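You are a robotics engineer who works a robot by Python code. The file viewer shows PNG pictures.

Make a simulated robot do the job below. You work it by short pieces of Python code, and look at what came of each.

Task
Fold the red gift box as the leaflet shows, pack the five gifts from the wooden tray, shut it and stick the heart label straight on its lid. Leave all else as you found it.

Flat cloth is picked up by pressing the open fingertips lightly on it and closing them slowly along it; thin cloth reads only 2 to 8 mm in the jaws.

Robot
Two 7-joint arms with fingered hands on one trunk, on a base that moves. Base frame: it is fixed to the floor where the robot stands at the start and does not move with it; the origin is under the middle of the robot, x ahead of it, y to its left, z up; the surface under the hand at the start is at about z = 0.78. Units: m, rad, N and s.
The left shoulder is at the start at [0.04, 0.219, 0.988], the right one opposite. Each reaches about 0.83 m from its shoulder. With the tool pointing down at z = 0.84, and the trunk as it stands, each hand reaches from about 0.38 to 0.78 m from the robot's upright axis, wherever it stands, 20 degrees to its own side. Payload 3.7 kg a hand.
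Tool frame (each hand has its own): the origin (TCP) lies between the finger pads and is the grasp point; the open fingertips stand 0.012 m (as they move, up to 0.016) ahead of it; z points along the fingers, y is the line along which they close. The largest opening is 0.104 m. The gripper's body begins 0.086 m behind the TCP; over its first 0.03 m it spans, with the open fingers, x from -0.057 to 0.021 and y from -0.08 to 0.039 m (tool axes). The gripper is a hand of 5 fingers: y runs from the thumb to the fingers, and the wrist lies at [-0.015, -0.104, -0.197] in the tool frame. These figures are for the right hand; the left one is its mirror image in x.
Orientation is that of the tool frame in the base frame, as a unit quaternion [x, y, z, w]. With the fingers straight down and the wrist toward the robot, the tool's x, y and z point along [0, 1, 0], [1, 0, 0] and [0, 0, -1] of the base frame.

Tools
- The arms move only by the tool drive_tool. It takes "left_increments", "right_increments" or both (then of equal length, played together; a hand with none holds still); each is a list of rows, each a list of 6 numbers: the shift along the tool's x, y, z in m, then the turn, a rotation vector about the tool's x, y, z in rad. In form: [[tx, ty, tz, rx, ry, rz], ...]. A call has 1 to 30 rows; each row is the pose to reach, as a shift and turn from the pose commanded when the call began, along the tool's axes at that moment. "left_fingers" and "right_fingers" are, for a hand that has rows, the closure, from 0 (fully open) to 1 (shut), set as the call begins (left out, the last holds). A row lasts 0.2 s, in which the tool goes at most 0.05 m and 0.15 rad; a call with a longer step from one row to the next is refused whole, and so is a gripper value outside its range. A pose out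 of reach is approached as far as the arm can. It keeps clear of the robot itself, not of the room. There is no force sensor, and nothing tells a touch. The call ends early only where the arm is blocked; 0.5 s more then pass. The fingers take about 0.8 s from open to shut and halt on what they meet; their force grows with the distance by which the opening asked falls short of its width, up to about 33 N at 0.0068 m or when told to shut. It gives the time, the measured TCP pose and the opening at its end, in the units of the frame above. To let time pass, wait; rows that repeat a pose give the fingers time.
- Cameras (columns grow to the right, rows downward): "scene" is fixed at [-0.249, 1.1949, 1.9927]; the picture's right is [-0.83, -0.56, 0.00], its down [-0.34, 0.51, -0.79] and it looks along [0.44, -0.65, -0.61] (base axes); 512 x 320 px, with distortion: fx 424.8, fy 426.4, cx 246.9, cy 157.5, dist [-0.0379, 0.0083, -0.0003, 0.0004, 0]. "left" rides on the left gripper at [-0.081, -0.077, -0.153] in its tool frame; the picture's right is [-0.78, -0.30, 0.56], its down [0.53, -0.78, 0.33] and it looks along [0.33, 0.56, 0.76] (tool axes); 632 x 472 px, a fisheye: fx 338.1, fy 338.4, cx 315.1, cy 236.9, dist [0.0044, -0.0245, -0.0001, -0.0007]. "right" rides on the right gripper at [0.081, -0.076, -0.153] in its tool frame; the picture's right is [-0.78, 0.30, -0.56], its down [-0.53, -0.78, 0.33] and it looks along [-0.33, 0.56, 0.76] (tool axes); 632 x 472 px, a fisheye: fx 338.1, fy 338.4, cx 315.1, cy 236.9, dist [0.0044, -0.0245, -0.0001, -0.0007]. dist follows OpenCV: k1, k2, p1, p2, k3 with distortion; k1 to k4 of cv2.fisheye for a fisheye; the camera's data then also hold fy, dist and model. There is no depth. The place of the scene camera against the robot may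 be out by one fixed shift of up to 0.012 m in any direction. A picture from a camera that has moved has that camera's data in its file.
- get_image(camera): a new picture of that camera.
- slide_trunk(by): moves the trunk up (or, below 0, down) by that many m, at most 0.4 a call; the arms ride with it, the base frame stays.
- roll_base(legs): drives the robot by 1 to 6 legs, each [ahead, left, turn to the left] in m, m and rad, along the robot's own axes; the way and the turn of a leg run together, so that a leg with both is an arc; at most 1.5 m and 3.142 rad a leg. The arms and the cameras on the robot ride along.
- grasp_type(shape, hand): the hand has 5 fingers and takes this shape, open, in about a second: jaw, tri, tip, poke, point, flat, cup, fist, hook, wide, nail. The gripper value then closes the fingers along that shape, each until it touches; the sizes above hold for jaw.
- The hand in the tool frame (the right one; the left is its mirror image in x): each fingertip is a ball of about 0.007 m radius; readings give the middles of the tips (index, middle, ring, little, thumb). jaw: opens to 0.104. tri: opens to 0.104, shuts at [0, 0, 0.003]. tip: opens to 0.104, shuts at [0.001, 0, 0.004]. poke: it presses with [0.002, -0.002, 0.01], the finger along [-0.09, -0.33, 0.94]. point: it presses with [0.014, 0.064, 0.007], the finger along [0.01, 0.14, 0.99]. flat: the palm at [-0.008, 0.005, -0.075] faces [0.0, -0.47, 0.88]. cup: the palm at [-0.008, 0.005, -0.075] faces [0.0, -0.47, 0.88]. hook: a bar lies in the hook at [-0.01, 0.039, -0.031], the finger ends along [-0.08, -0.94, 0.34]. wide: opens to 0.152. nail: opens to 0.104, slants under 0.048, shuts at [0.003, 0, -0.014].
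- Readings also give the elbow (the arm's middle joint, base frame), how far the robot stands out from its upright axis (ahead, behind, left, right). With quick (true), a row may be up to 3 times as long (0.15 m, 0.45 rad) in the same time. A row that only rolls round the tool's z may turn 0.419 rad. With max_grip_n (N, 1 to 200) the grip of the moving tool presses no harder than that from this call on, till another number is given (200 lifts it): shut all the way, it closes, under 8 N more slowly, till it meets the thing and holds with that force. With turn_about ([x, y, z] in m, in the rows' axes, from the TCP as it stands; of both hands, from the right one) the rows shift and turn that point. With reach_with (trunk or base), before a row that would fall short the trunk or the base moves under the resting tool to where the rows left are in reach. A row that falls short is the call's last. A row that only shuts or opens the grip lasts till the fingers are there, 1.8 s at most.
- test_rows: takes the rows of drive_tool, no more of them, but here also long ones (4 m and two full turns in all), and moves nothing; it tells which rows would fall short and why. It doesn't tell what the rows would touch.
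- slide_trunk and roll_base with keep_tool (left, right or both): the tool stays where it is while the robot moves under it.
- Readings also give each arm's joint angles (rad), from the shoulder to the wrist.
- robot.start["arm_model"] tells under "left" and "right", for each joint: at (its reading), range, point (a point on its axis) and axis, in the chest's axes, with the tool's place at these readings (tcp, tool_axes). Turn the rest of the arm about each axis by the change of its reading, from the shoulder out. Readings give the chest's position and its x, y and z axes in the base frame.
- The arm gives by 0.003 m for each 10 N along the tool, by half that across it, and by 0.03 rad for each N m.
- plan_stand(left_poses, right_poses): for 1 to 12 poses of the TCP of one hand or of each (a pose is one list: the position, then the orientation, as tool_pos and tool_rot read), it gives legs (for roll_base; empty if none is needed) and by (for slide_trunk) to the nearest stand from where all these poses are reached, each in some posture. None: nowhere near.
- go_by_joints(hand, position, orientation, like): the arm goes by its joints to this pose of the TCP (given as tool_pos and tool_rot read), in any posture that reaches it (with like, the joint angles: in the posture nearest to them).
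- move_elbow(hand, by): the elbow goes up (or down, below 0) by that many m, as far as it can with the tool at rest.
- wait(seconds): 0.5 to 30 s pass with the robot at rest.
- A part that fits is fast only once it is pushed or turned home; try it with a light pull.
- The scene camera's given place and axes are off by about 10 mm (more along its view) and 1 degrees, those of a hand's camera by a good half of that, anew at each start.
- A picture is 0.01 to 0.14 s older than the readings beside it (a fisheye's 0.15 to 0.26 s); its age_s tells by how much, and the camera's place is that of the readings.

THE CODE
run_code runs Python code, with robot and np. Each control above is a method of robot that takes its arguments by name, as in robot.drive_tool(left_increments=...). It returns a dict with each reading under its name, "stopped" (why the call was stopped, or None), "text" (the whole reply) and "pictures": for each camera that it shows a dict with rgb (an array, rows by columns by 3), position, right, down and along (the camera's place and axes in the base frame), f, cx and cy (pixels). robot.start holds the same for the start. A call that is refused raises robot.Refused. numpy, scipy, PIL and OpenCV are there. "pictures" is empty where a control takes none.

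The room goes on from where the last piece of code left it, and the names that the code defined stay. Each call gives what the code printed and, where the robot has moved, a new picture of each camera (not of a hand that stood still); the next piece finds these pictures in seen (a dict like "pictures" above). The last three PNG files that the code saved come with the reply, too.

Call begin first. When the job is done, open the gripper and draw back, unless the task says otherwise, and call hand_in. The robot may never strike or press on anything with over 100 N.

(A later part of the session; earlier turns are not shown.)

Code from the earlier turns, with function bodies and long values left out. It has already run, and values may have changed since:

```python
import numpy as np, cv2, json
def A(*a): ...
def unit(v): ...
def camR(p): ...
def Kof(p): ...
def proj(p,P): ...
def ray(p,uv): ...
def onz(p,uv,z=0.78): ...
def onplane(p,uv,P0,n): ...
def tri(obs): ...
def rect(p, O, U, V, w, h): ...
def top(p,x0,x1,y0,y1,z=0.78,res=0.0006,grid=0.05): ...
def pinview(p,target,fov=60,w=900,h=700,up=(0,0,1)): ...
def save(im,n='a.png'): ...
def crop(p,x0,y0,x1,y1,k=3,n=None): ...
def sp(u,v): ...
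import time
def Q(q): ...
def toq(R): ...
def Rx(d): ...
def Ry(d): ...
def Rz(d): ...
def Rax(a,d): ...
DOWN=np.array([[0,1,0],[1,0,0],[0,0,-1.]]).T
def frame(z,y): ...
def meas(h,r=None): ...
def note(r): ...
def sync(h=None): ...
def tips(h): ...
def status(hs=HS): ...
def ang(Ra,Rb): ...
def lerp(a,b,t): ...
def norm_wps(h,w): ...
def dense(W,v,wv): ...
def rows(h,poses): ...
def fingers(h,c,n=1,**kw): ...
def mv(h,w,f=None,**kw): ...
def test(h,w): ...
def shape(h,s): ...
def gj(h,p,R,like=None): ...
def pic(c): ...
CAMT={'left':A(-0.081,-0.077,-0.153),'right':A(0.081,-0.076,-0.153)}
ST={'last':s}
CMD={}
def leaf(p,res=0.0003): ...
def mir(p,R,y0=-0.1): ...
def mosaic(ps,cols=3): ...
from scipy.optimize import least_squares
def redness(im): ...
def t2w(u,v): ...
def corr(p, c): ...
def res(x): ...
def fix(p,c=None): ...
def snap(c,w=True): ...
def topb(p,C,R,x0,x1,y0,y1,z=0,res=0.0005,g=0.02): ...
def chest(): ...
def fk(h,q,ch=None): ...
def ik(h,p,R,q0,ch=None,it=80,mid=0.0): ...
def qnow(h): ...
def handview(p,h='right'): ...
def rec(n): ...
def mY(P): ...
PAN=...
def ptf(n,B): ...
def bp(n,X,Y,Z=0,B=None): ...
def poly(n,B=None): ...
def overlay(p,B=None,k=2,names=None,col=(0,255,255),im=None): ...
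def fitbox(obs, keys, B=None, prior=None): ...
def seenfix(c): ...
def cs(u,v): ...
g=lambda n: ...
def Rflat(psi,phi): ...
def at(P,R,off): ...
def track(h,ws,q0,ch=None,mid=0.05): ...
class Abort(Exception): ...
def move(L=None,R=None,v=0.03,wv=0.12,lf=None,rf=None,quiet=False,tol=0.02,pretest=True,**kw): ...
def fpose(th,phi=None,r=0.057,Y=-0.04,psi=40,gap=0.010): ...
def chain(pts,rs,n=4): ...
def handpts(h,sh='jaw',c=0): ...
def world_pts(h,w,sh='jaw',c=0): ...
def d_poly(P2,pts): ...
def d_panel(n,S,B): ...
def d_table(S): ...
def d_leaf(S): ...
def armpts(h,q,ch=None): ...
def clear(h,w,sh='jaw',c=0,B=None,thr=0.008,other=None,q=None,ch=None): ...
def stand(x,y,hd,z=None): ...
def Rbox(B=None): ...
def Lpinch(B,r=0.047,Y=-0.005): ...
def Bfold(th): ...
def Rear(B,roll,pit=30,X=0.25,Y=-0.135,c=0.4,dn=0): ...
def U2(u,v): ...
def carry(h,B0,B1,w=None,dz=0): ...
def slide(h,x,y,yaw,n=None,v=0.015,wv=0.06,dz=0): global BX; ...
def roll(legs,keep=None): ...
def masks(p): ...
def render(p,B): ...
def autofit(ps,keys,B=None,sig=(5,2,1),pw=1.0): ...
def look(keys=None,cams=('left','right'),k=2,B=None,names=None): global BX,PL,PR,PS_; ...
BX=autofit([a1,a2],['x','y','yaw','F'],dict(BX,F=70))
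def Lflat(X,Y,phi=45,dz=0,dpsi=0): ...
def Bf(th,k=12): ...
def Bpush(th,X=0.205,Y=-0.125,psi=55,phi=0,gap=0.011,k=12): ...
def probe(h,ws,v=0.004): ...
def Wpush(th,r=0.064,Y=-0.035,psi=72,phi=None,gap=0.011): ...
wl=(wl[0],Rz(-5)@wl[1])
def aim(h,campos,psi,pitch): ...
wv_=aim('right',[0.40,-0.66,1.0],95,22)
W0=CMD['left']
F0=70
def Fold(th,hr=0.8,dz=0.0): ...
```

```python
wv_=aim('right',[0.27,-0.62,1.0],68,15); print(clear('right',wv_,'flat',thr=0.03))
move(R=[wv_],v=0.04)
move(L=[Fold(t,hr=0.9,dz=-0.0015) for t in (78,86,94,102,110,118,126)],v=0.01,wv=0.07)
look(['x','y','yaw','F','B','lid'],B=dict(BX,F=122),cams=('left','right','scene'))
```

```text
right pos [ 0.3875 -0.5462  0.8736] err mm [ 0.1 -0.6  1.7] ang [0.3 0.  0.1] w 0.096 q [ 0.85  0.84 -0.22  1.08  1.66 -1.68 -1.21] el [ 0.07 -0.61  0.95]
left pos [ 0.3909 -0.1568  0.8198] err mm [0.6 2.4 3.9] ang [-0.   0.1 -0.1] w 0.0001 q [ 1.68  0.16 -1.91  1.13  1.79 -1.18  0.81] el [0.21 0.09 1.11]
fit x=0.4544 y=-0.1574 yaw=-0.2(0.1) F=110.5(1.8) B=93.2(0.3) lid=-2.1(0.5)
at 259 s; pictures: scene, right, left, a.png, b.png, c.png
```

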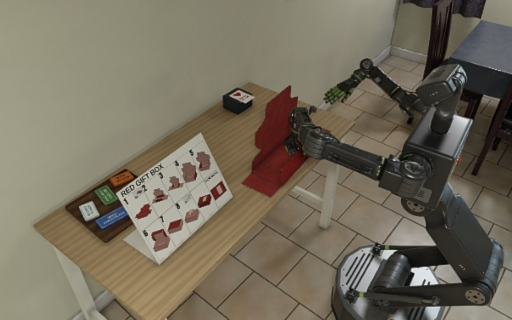

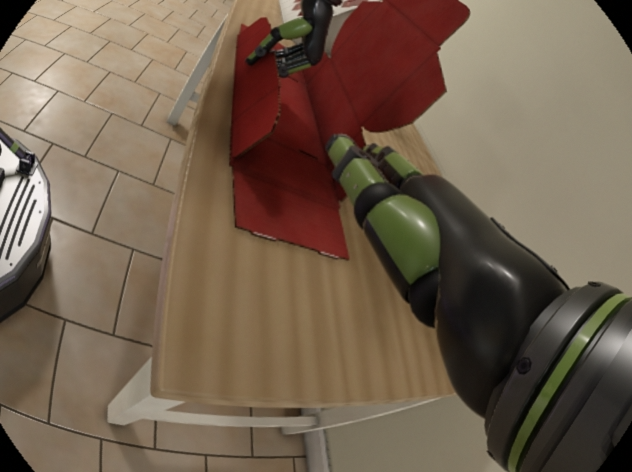

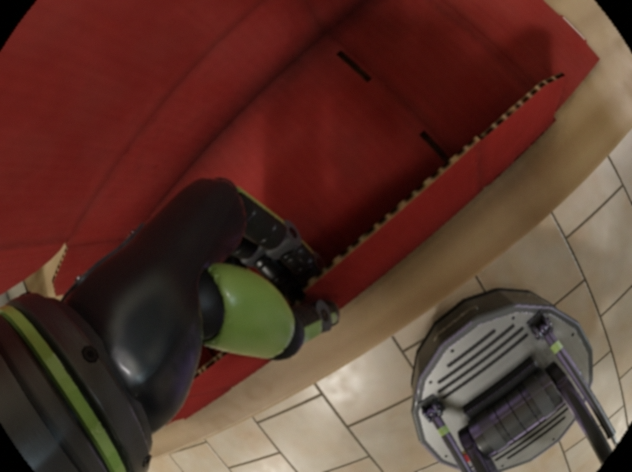

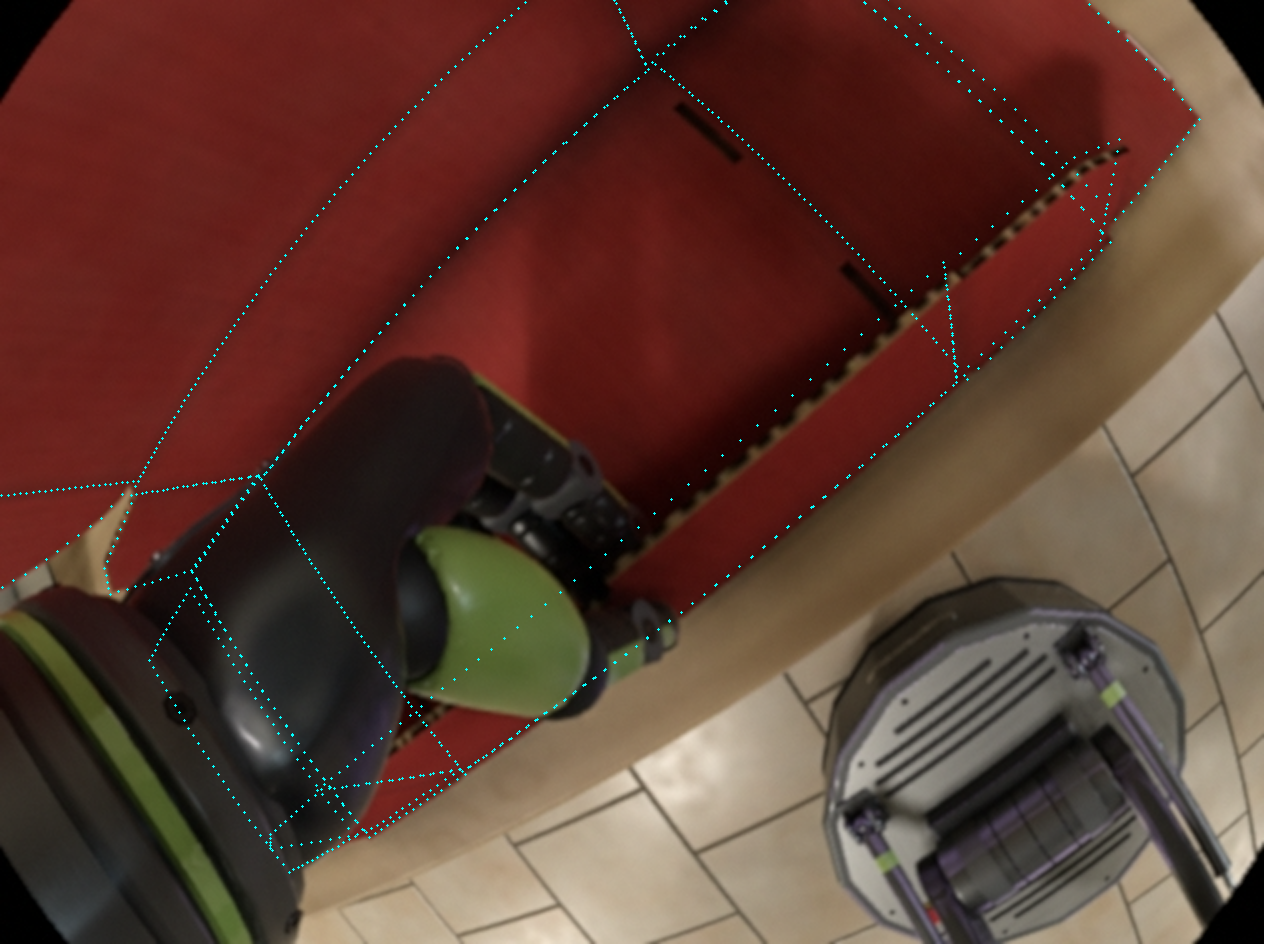

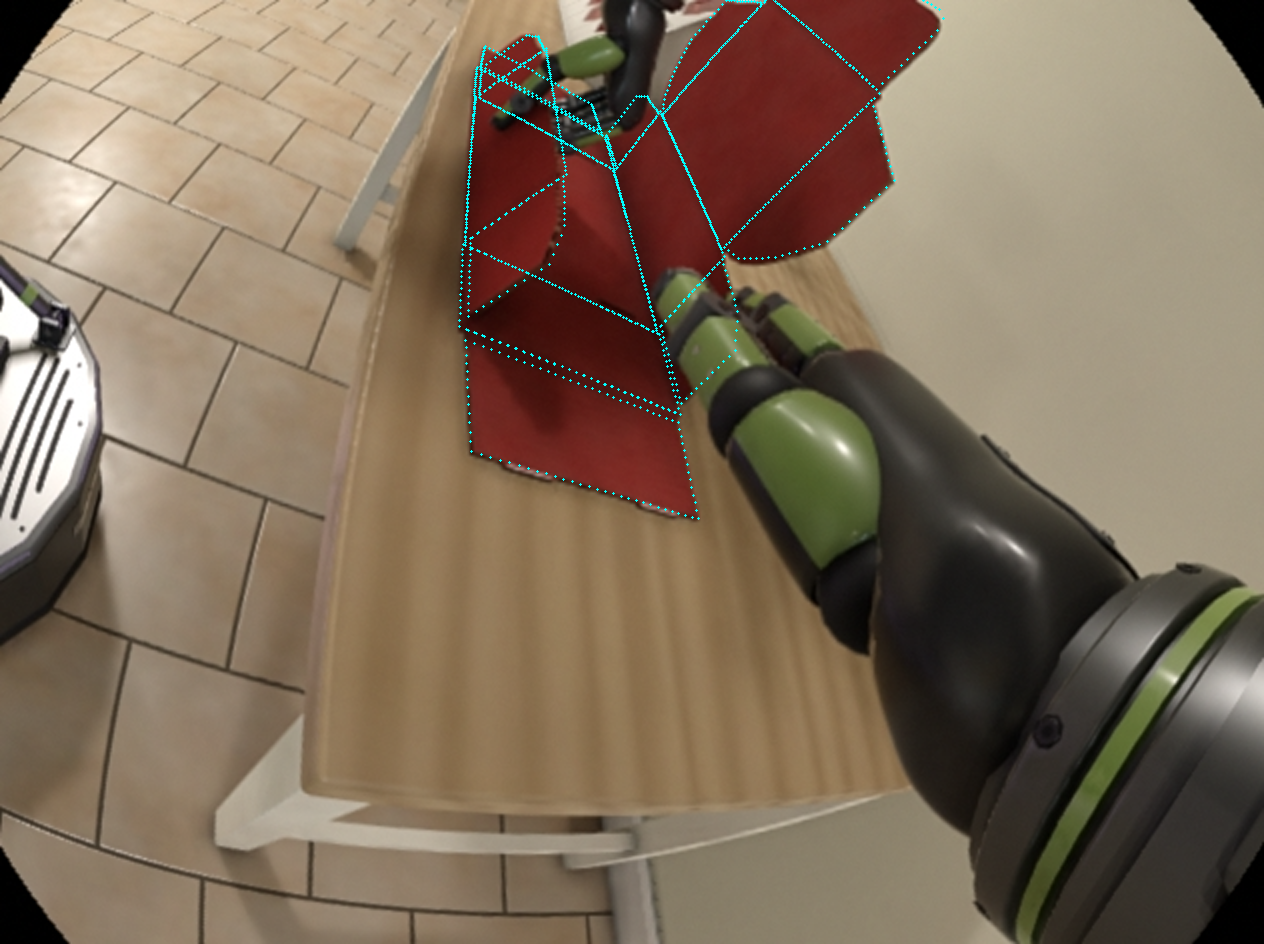

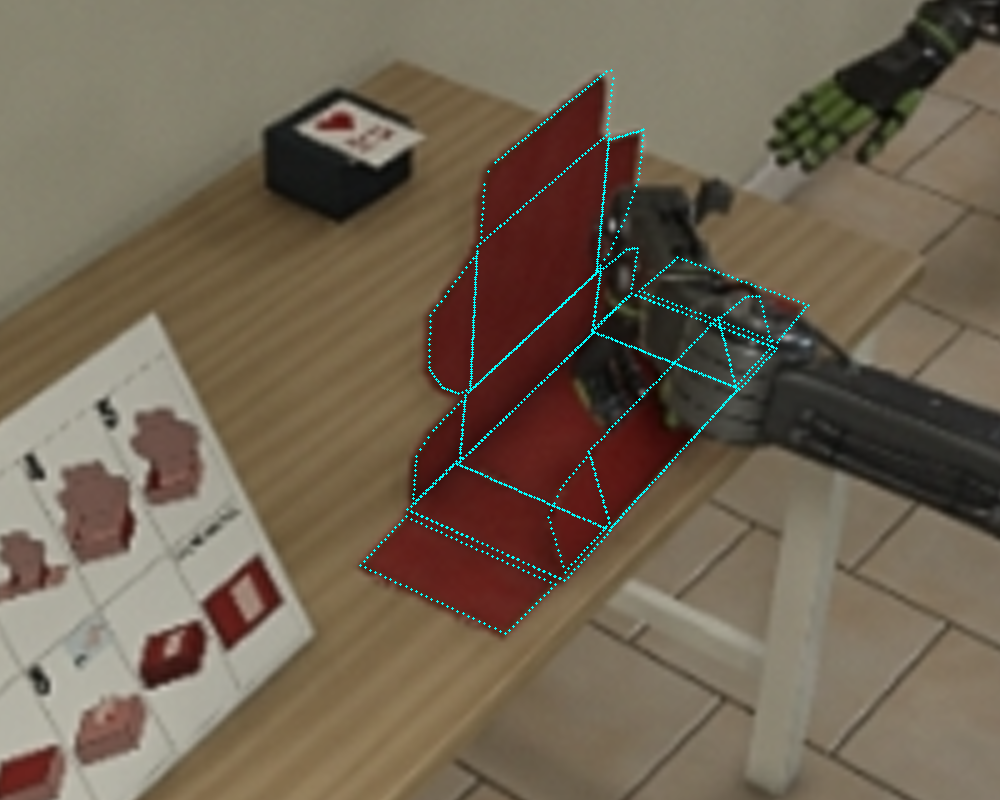

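```python
def edgefit(obs,keys,B=None):
    # obs: (pic,panel,(X0,Y0),(X1,Y1),[(u,v)..]) points on an edge (mid thickness)
    B=dict(B or BX); sc=A([0.001 if k in ('x','y','z') else 1 for k in keys]); x0=A([B.get(k,0) for k in keys])
    def rs(x):
        b=dict(B); b.update(zip(keys,x0+x*sc)); o=[]
        for p,n,a,c,uvs in obs:
            P=bp(n,*a,-0.0014,b)-p['position']; Q_=bp(n,*c,-0.0014,b)-p['position']; nn=unit(np.cross(P,Q_)); o+=list(ray(p,uvs)@nn*p['f'])
        return np.r_[o,x*0.01]
    so=least_squares(rs,np.zeros(len(keys))); B.update(zip(keys,map(float,x0+so.x*sc)))
    print({k:round(B[k],4 if k in ('x','y','z') else 1) for k in keys},'res',np.round(so.fun[:-len(keys)],1).tolist()); return B
FT=('F',(-.156,-.1),(-.156,.1))
BX=edgefit([(PL,*FT,[U2(675,522),U2(805,410),U2(935,297)])],['F'])
p,R=CMD['left']; ax=Rbox()@A(0,1,0)
w1=(p+Rbox()@A(0.008,0,-0.002),Rax(ax,3)@R); w2=(p+Rbox()@A(0.014,0,-0.006),Rax(ax,6)@R)
print(clear('left',w2,'jaw',1,B=dict(BX,F=126),thr=0.02))
move(L=[w1,w2],v=0.004)
look(['x','y','yaw','B','lid'],B=dict(BX,F=122),cams=('left','right'))
```

```text
{'F': 108.0} res [-0.3, 0.4, -0.1]
i-base:15 i-F:3 i-TABLE:18 m-base:14 m-F:5 m-TABLE:16 r-base:14 r-F:9 r-TABLE:16 l-F:13 t-F:-7
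left pos [ 0.4054 -0.1587  0.8145] err mm [1.1 0.5 4.6] ang [ 0.   0.  -0.2] w 0.0004 q [ 1.61  0.07 -1.87  0.86  1.88 -1.3   0.63] el [0.22 0.06 1.09]
fit x=0.4558 y=-0.1581 yaw=-0.2(0.1) B=93.1(0.4) lid=-2.4(0.6)
at 260 s; pictures: scene, left, a.png, b.png
```

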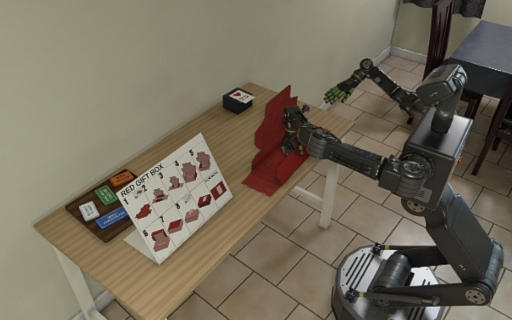

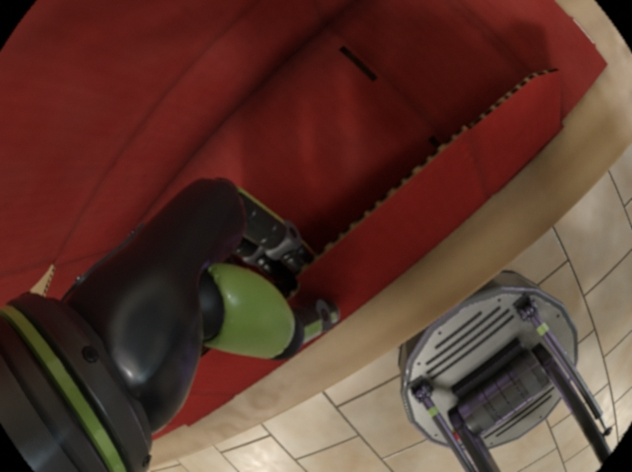

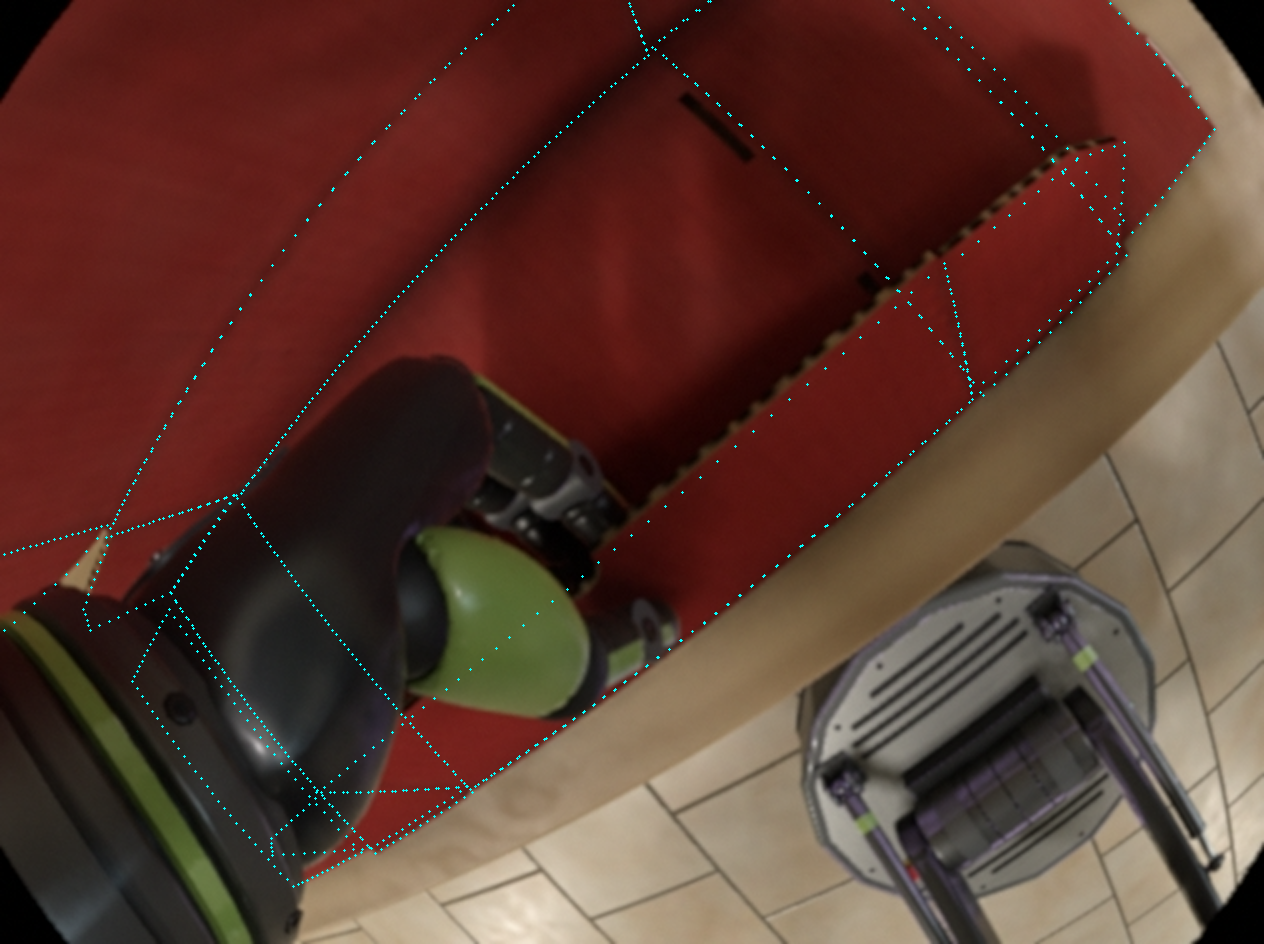

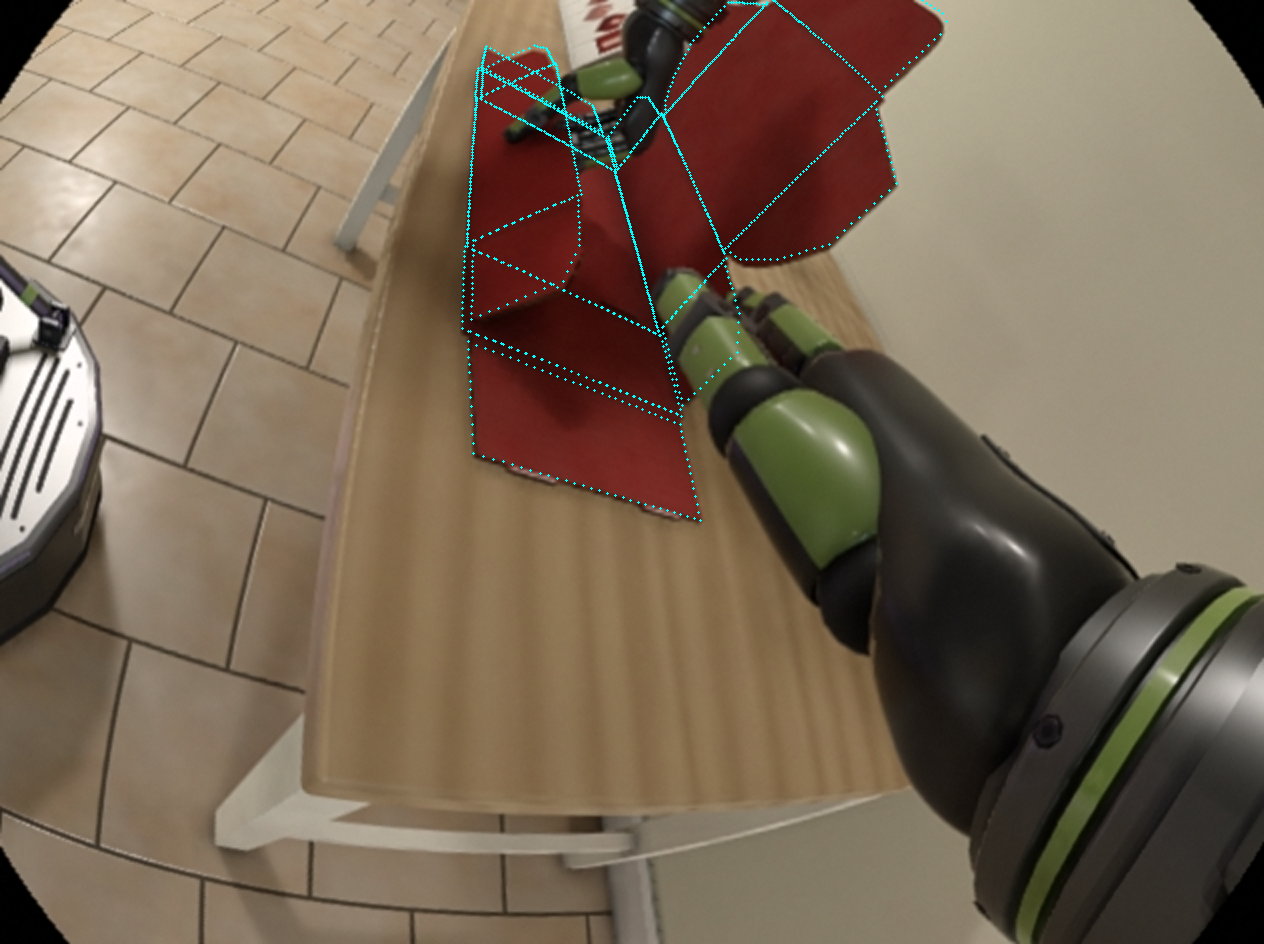

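```python
BX=edgefit([(PL,*FT,[U2(660,492),U2(790,380),U2(925,260)])],['F'])
def Lp(th,r=0.0455,hr=None):
    w=Lpinch(dict(BX,F=th),r=r,Y=0.0); return (w[0],Rz(-5)@w[1])
move(L=[Lp(t) for t in (118,108,98,90)],v=0.008,wv=0.08)
fingers('left',0.55,n=3,quiet=True)
move(L=[(CMD['left'][0]+A(0,0,0.07),None)],v=0.02)
look(['x','y','yaw','B','lid'],B=dict(BX,F=88),cams=('left','right'))
```

```text
{'F': 125.8} res [-0.0, -0.2, 0.2]
left pos [ 0.3765 -0.1562  0.8242] err mm [ 0.4  1.6 -0.3] ang [ 0.   0.  -0.1] w 0.0003 q [ 1.86  0.24 -2.1   1.76  1.04 -1.02  1.67] el [0.2  0.12 1.16]
left pos [ 0.3761 -0.1564  0.8956] err mm [0.  1.4 1.1] ang [ 0.1 -0.1  0.1] w 0.0475 q [ 2.    0.28 -2.02  1.77  1.22 -1.07  1.55] el [0.18 0.13 1.2 ]
fit x=0.4576 y=-0.1545 yaw=0.8(0.1) B=94.1(0.3) lid=-5.0(0.5)
at 267 s; pictures: scene, left, a.png, b.png
```

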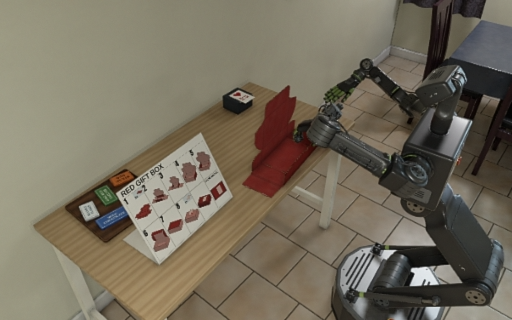

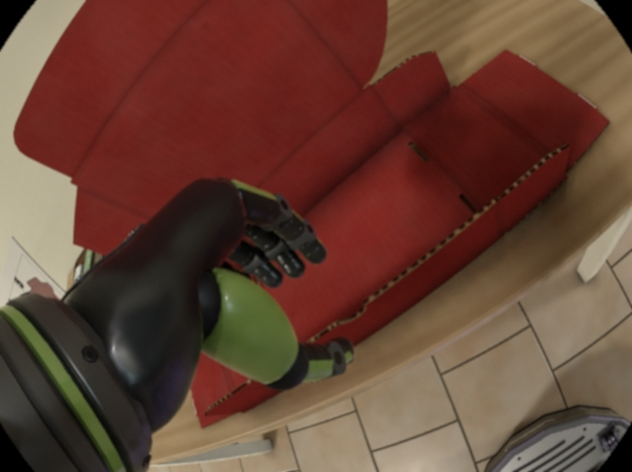

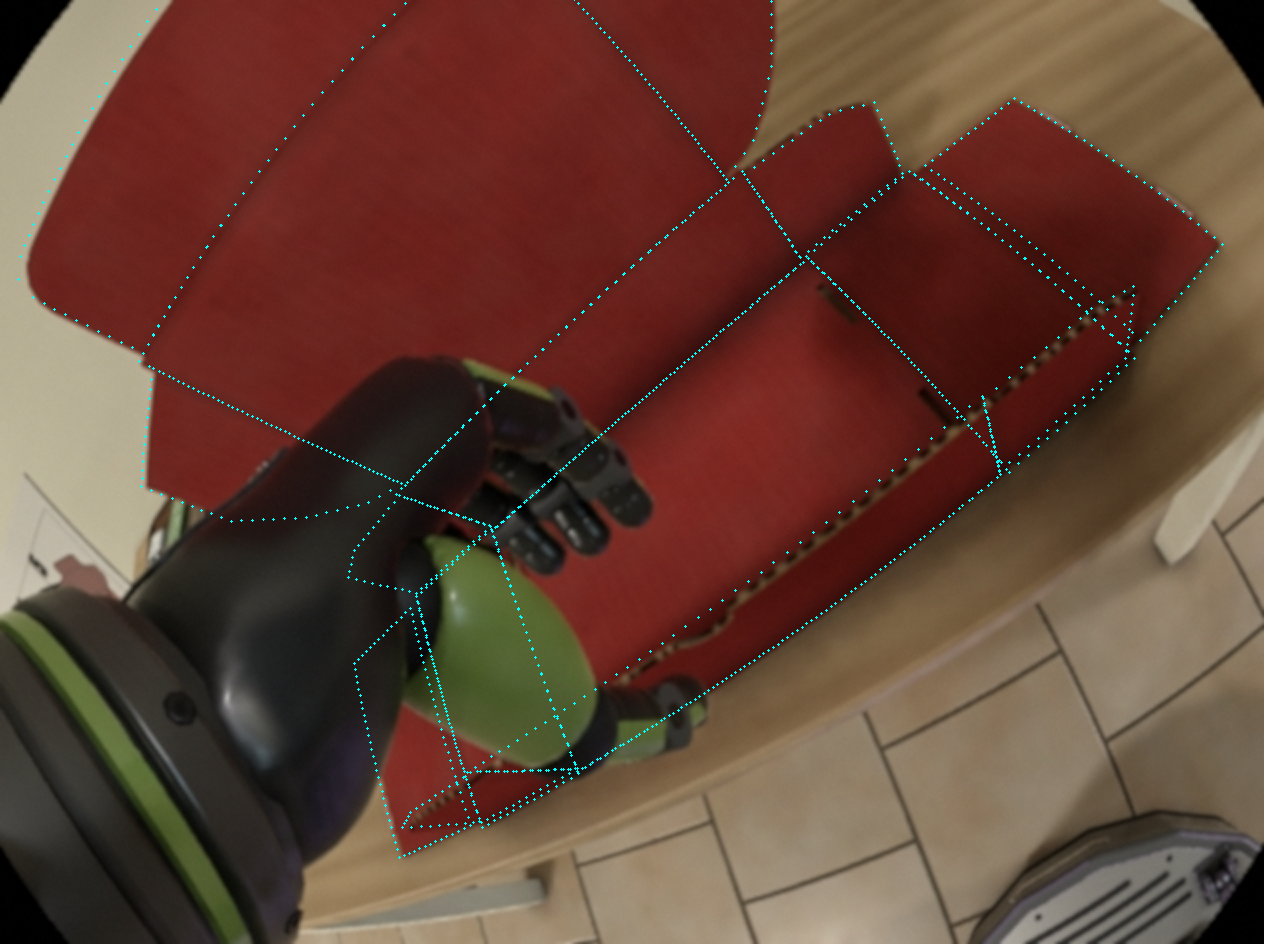

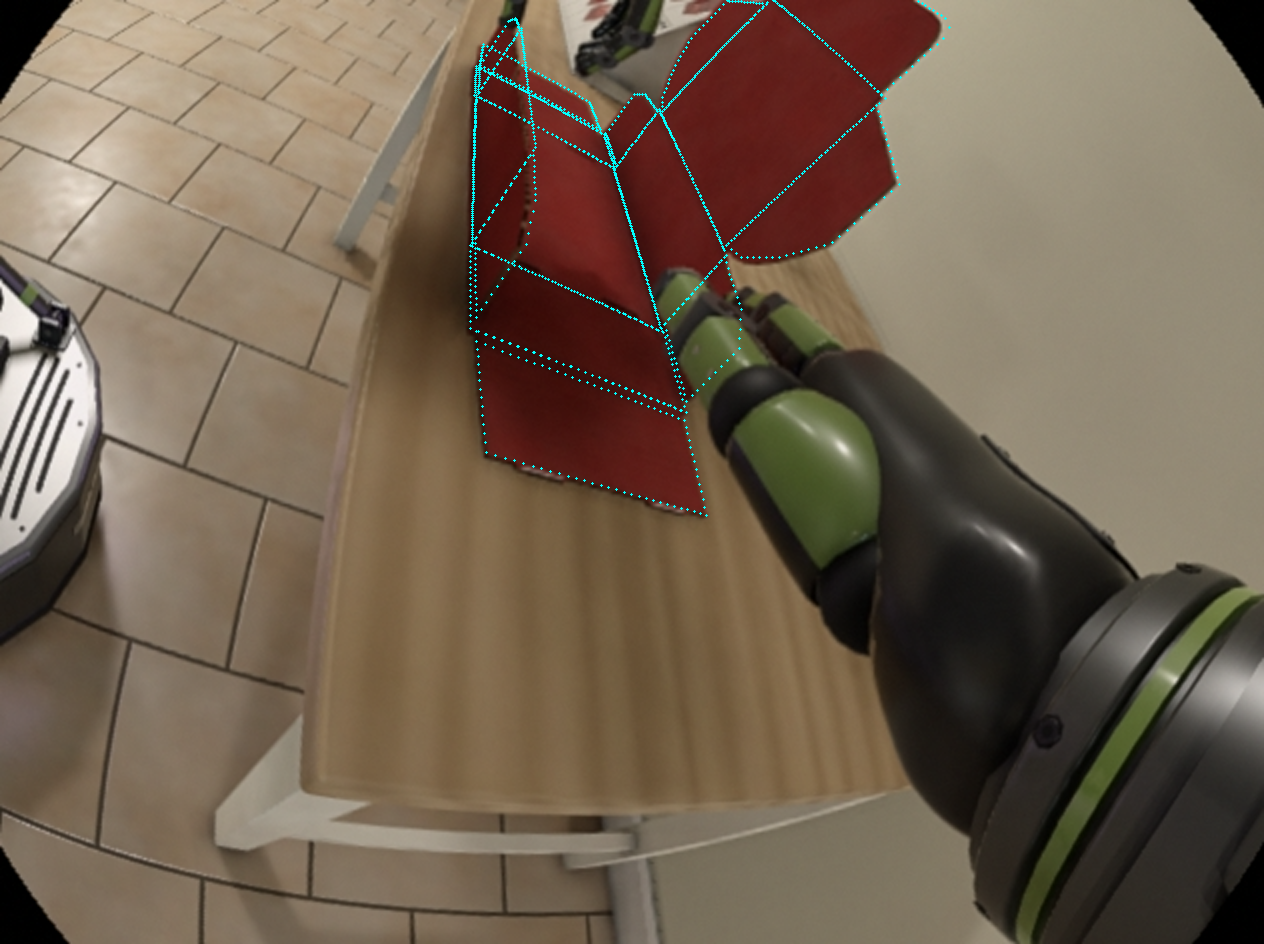

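```python
BX=edgefit([(PL,*FT,[U2(752,587),U2(852,514),U2(960,429)])],['F'])
TIPP={'point':A(0.014,0.064,0.002),'poke':A(0.002,0.002,0.005),'flat':A(-0.011,0.108,-0.019),'jaw':A(-0.003,0.005,0.007)}
def tipo(h,sh): return TIPP[sh]*(A(-1,1,1) if h=='left' else 1)
def minclear(h,w,sh,B,skip=(),c=1):
    W=world_pts(h,w,sh,c); best=(9,None)
    for k,S in W.items():
        for n in PAN:
            SS=S
            if (k,n) in skip: SS=S[:-6]
            d=d_panel(n,SS,B).min()
            if d<best[0]: best=(d,k+'-'+n)
        d=d_table(S).min()
        if d<best[0]: best=(d,k+'-table')
    return best
def Rh(h,psi,pit,rol=0):
    sg=1 if h=='right' else -1
    return Rz(BX['yaw']+sg*psi)@Ry(-pit)@Rx(sg*rol)@DOWN
def tabpose(h,n,th,R,sh='point',r=0.057,z=0.045,gap=0.0105,B=None):
    sx=-1 if n[1]=='F' else 1; sy=1 if n[2]=='L' else -1
    return at(bp(n,sx*(0.0785+z),sy*(0.1175+r),-gap,dict(B or BX,**{n:th})),R,tipo(h,sh))
t0=time.time()
for n,B0 in (('tBR',BX),('tFR',dict(BX,tBR=90))):
  for sh in ('point',):
    for th in (0,45,90,130):
        out=[]
        for psi in (0,30,60,90,110):
            for pit in (0,20,40,60):
                w=tabpose('right',n,th,Rh('right',psi,pit),sh,B=B0); d,k=minclear('right',w,sh,dict(B0,**{n:th}),skip=[('i',n)])
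                out.append('%4d'%(d*1000))
            out.append('|')
        print(n,sh,th,' '.join(out))
print(time.time()-t0)
```

```text
{'F': 86.7} res [0.9, -0.1, -0.8]
tBR point 0   -1   -8   -9  -30 |    0   -5   -5  -37 |    2   -1   -5  -37 |    3    4    3  -37 |    4    7    9  -37 |
tBR point 45    0   -4  -12  -13 |    2    0   -1  -34 |    3    6    7  -40 |    4   10   15  -40 |    4   12   18  -40 |
tBR point 90    1  -14  -12  -14 |    2    3  -12  -28 |    3   10   16  -42 |    0   11   17  -42 |  -13    6   16  -42 |
tBR point 130    2  -10  -15  -14 |    1    6  -16  -31 |    1    9   16  -42 |  -17   -2   11  -42 |  -17  -11    0  -42 |
tFR point 0    1    9   17   18 |    0    7   13    0 |   -1    3    6   -5 |   -3   -2   -2  -39 |   -4   -5   -7  -39 |
tFR point 45    2    8   13    1 |    2   10   17   -4 |    1    9   16  -30 |    0    5   10  -36 |   -1    2    5  -36 |
tFR point 90   -1   -1   -1   -3 |    2    7   10   -3 |    3   10   16  -35 |    3   11   17  -35 |    2    9   16  -35 |
tFR point 130   -9   -9  -10   -9 |   -8   -8   -7   -8 |    3    6    8  -32 |    4    5    5  -35 |    4   -4   -6  -35 |
9.478872299194336
at 267 s; pictures: none, as the robot has not moved
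```

```python
move(L=[Lp(87)],v=0.02); fingers('left',1.0,max_grip_n=20,quiet=True)
slide('left',0.438,-0.16,-2.0)
shape('right','point')
roll([[0.07,0,0]],keep='left')
def tabpath(h,n,ths,**kw):
    if n[1]=='B': return [tabpose(h,n,t,Rh(h,82-max(t,0)*0.08,36),r=0.06,**kw) for t in ths]
    return [tabpose(h,n,t,Rh(h,42+max(t,0)*0.17,33),r=0.06,**kw) for t in ths]
OL=world_pts('left',meas('left'),'jaw',1)
for n,B0 in (('tBR',BX),('tFR',dict(BX,tBR=90))):
    q=qnow('right')
    for t in (-20,0,45,90,130):
        w=tabpath('right',n,[t])[0]; q,e=ik('right',*w,q,mid=0.02); print(n,t,q.round(2),round(e,4),clear('right',w,'point',B=dict(B0,**{n:max(t,0)}),q=q,other=OL))
look(['x','y','yaw','B','lid'])
```

```text
left pos [ 0.3763 -0.1546  0.8252] err mm [0.7 1.1 0.8] ang [0.2 0.2 0. ] w 0.0475 q [ 1.86  0.25 -2.11  1.79  0.96 -1.05  1.75] el [0.2  0.12 1.15]
left pos [ 0.3553 -0.1554  0.825 ] err mm [-0.7  1.7  0.6] ang [ 0.1 -0.2  0.1] w 0.0 q [ 1.87  0.26 -2.12  1.88  0.92 -1.05  1.78] el [0.2  0.13 1.16]
robot [-0.0694, -0.1582, 0.001] None []
left pos [ 0.3548 -0.1552  0.8251] err mm [-1.2  1.9  0.7] ang [ 0.  -0.1 -0.1] w 0.0 q [ 1.88  0.26 -2.09  2.12  0.86 -1.22  1.97] el [0.27 0.13 1.16]
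tBR -20 [ 1.22  0.35 -0.24  0.05  1.59 -1.65 -1.9 ] 0.011 
tBR 0 [ 2.95 -0.38 -0.25  0.05  1.56 -1.99 -2.98] 1.2693 i-tBR:1
tBR 45 [ 2.95 -0.38 -0.32  0.05  1.48 -1.9  -2.98] 1.2511 i-tBR:1
tBR 90 [ 2.95 -0.38 -0.2   0.05  1.58 -1.89 -2.98] 1.2645 i-tBR:1
tBR 130 [ 2.95 -0.38 -0.22  0.05  1.55 -1.99 -2.98] 1.2451 i-tBR:1
tFR -20 [-0.49  0.6   0.27  2.31  1.35 -0.76 -0.7 ] 0.0 
tFR 0 [-0.42  0.62  0.25  2.25  1.36 -0.77 -0.69] 0.0 i-tFR:1
tFR 45 [-0.14  0.71  0.09  2.03  1.52 -0.85 -0.8 ] 0.0 i-tFR:1
tFR 90 [ 0.11  0.69 -0.1   1.89  1.56 -0.92 -0.86] 0.0 i-tFR:1
tFR 130 [ 0.21  0.64 -0.21  1.85  1.57 -0.97 -0.89] 0.0 i-tFR:1
fit x=0.4377 y=-0.1453 yaw=7.8(0.1) B=93.6(0.4) lid=-5.0(0.7)
at 275 s; pictures: scene, right, left, a.png, b.png
```

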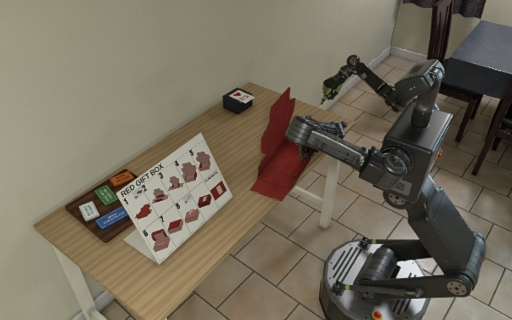

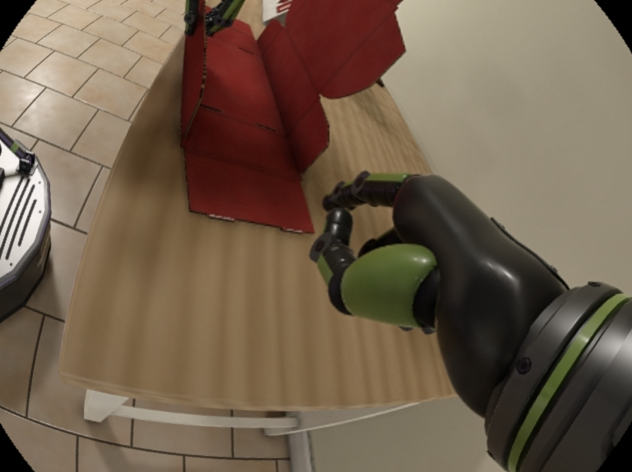

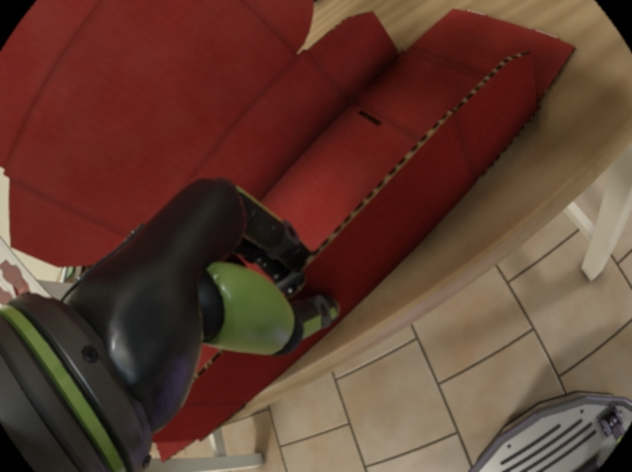

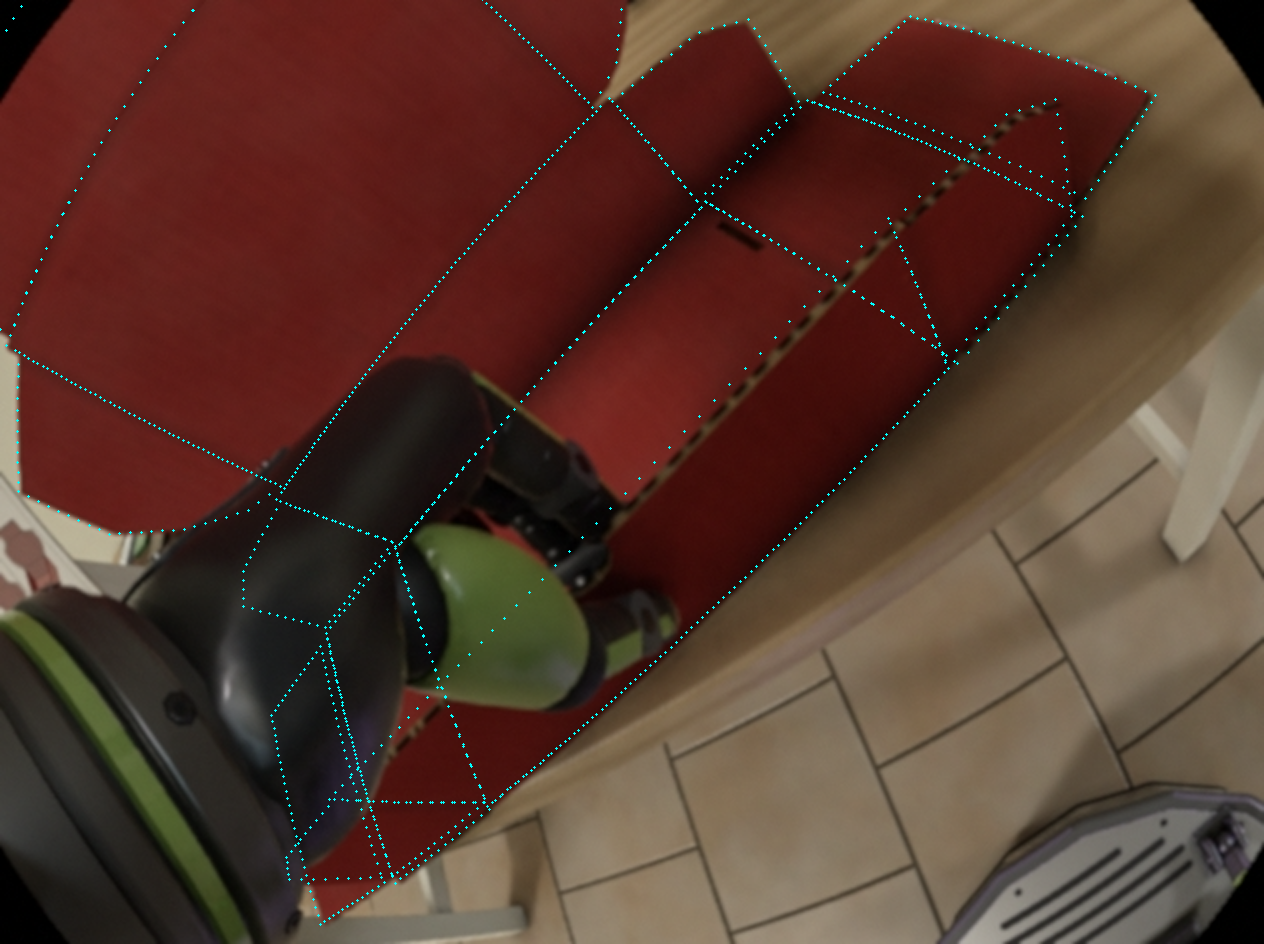

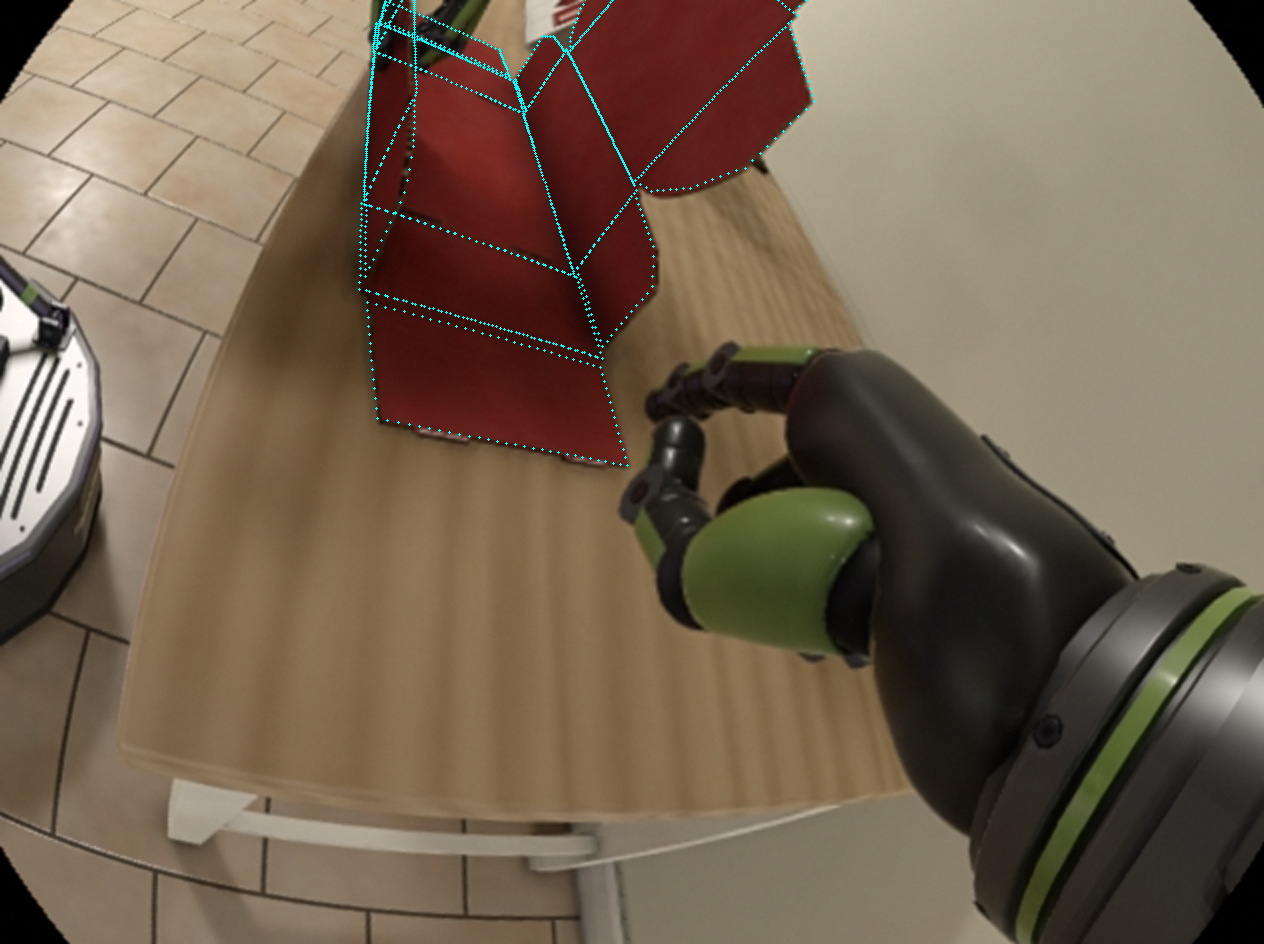

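```python
BX['F']=85
slide('left',0.447,-0.175,-16)
look(['x','y','yaw','B','lid'])
OL=world_pts('left',meas('left'),'jaw',1)
for n,B0 in (('tBR',BX),('tFR',dict(BX,tBR=90))):
    q=qnow('right')
    for t in (-20,0,45,90,130):
        w=tabpath('right',n,[t])[0]; q,e=ik('right',*w,q,mid=0.02); print(n,t,q.round(2),round(e,4),clear('right',w,'point',B=dict(B0,**{n:max(t,0)}),q=q,other=OL))
```

```text
left pos [ 0.367 -0.151  0.826] err mm [-0.2 -0.3  0.9] ang [ 0.1 -0.1  0.5] w 0.0 q [ 1.92  0.4  -2.18  2.09  0.78 -0.82  1.58] el [0.25 0.17 1.17]
fit x=0.4463 y=-0.1839 yaw=-22.3(0.1) B=92.9(0.3) lid=-4.3(0.4)
tBR -20 [ 0.41  0.63 -0.02  1.31  1.79 -1.26 -1.27] 0.0 
tBR 0 [ 0.32  0.65  0.02  1.41  1.8  -1.25 -1.25] 0.0 i-tBR:0
tBR 45 [ 0.1   0.65  0.09  1.69  1.74 -1.1  -1.12] 0.0 i-tBR:1
tBR 90 [ 0.02  0.61  0.03  1.86  1.59 -0.95 -0.96] 0.0 i-tBR:1
tBR 130 [ 0.09  0.56 -0.09  1.89  1.41 -0.84 -0.81] 0.0 i-tBR:1
tFR -20 [-0.81  0.26  0.08  2.49  0.51 -0.59 -0.28] 0.0658 
tFR 0 [-0.74  0.33  0.12  2.49  0.53 -0.61 -0.2 ] 0.0483 i-tFR:1
tFR 45 [-0.51  0.58  0.13  2.43  0.77 -0.63 -0.18] 0.0 i-tFR:1
tFR 90 [-0.25  0.71 -0.04  2.28  0.9  -0.64 -0.2 ] 0.0 i-tFR:1
tFR 130 [-0.08  0.73 -0.21  2.21  0.96 -0.64 -0.25] 0.0 i-tFR:1
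at 277 s; pictures: scene, left, a.png, b.png
```

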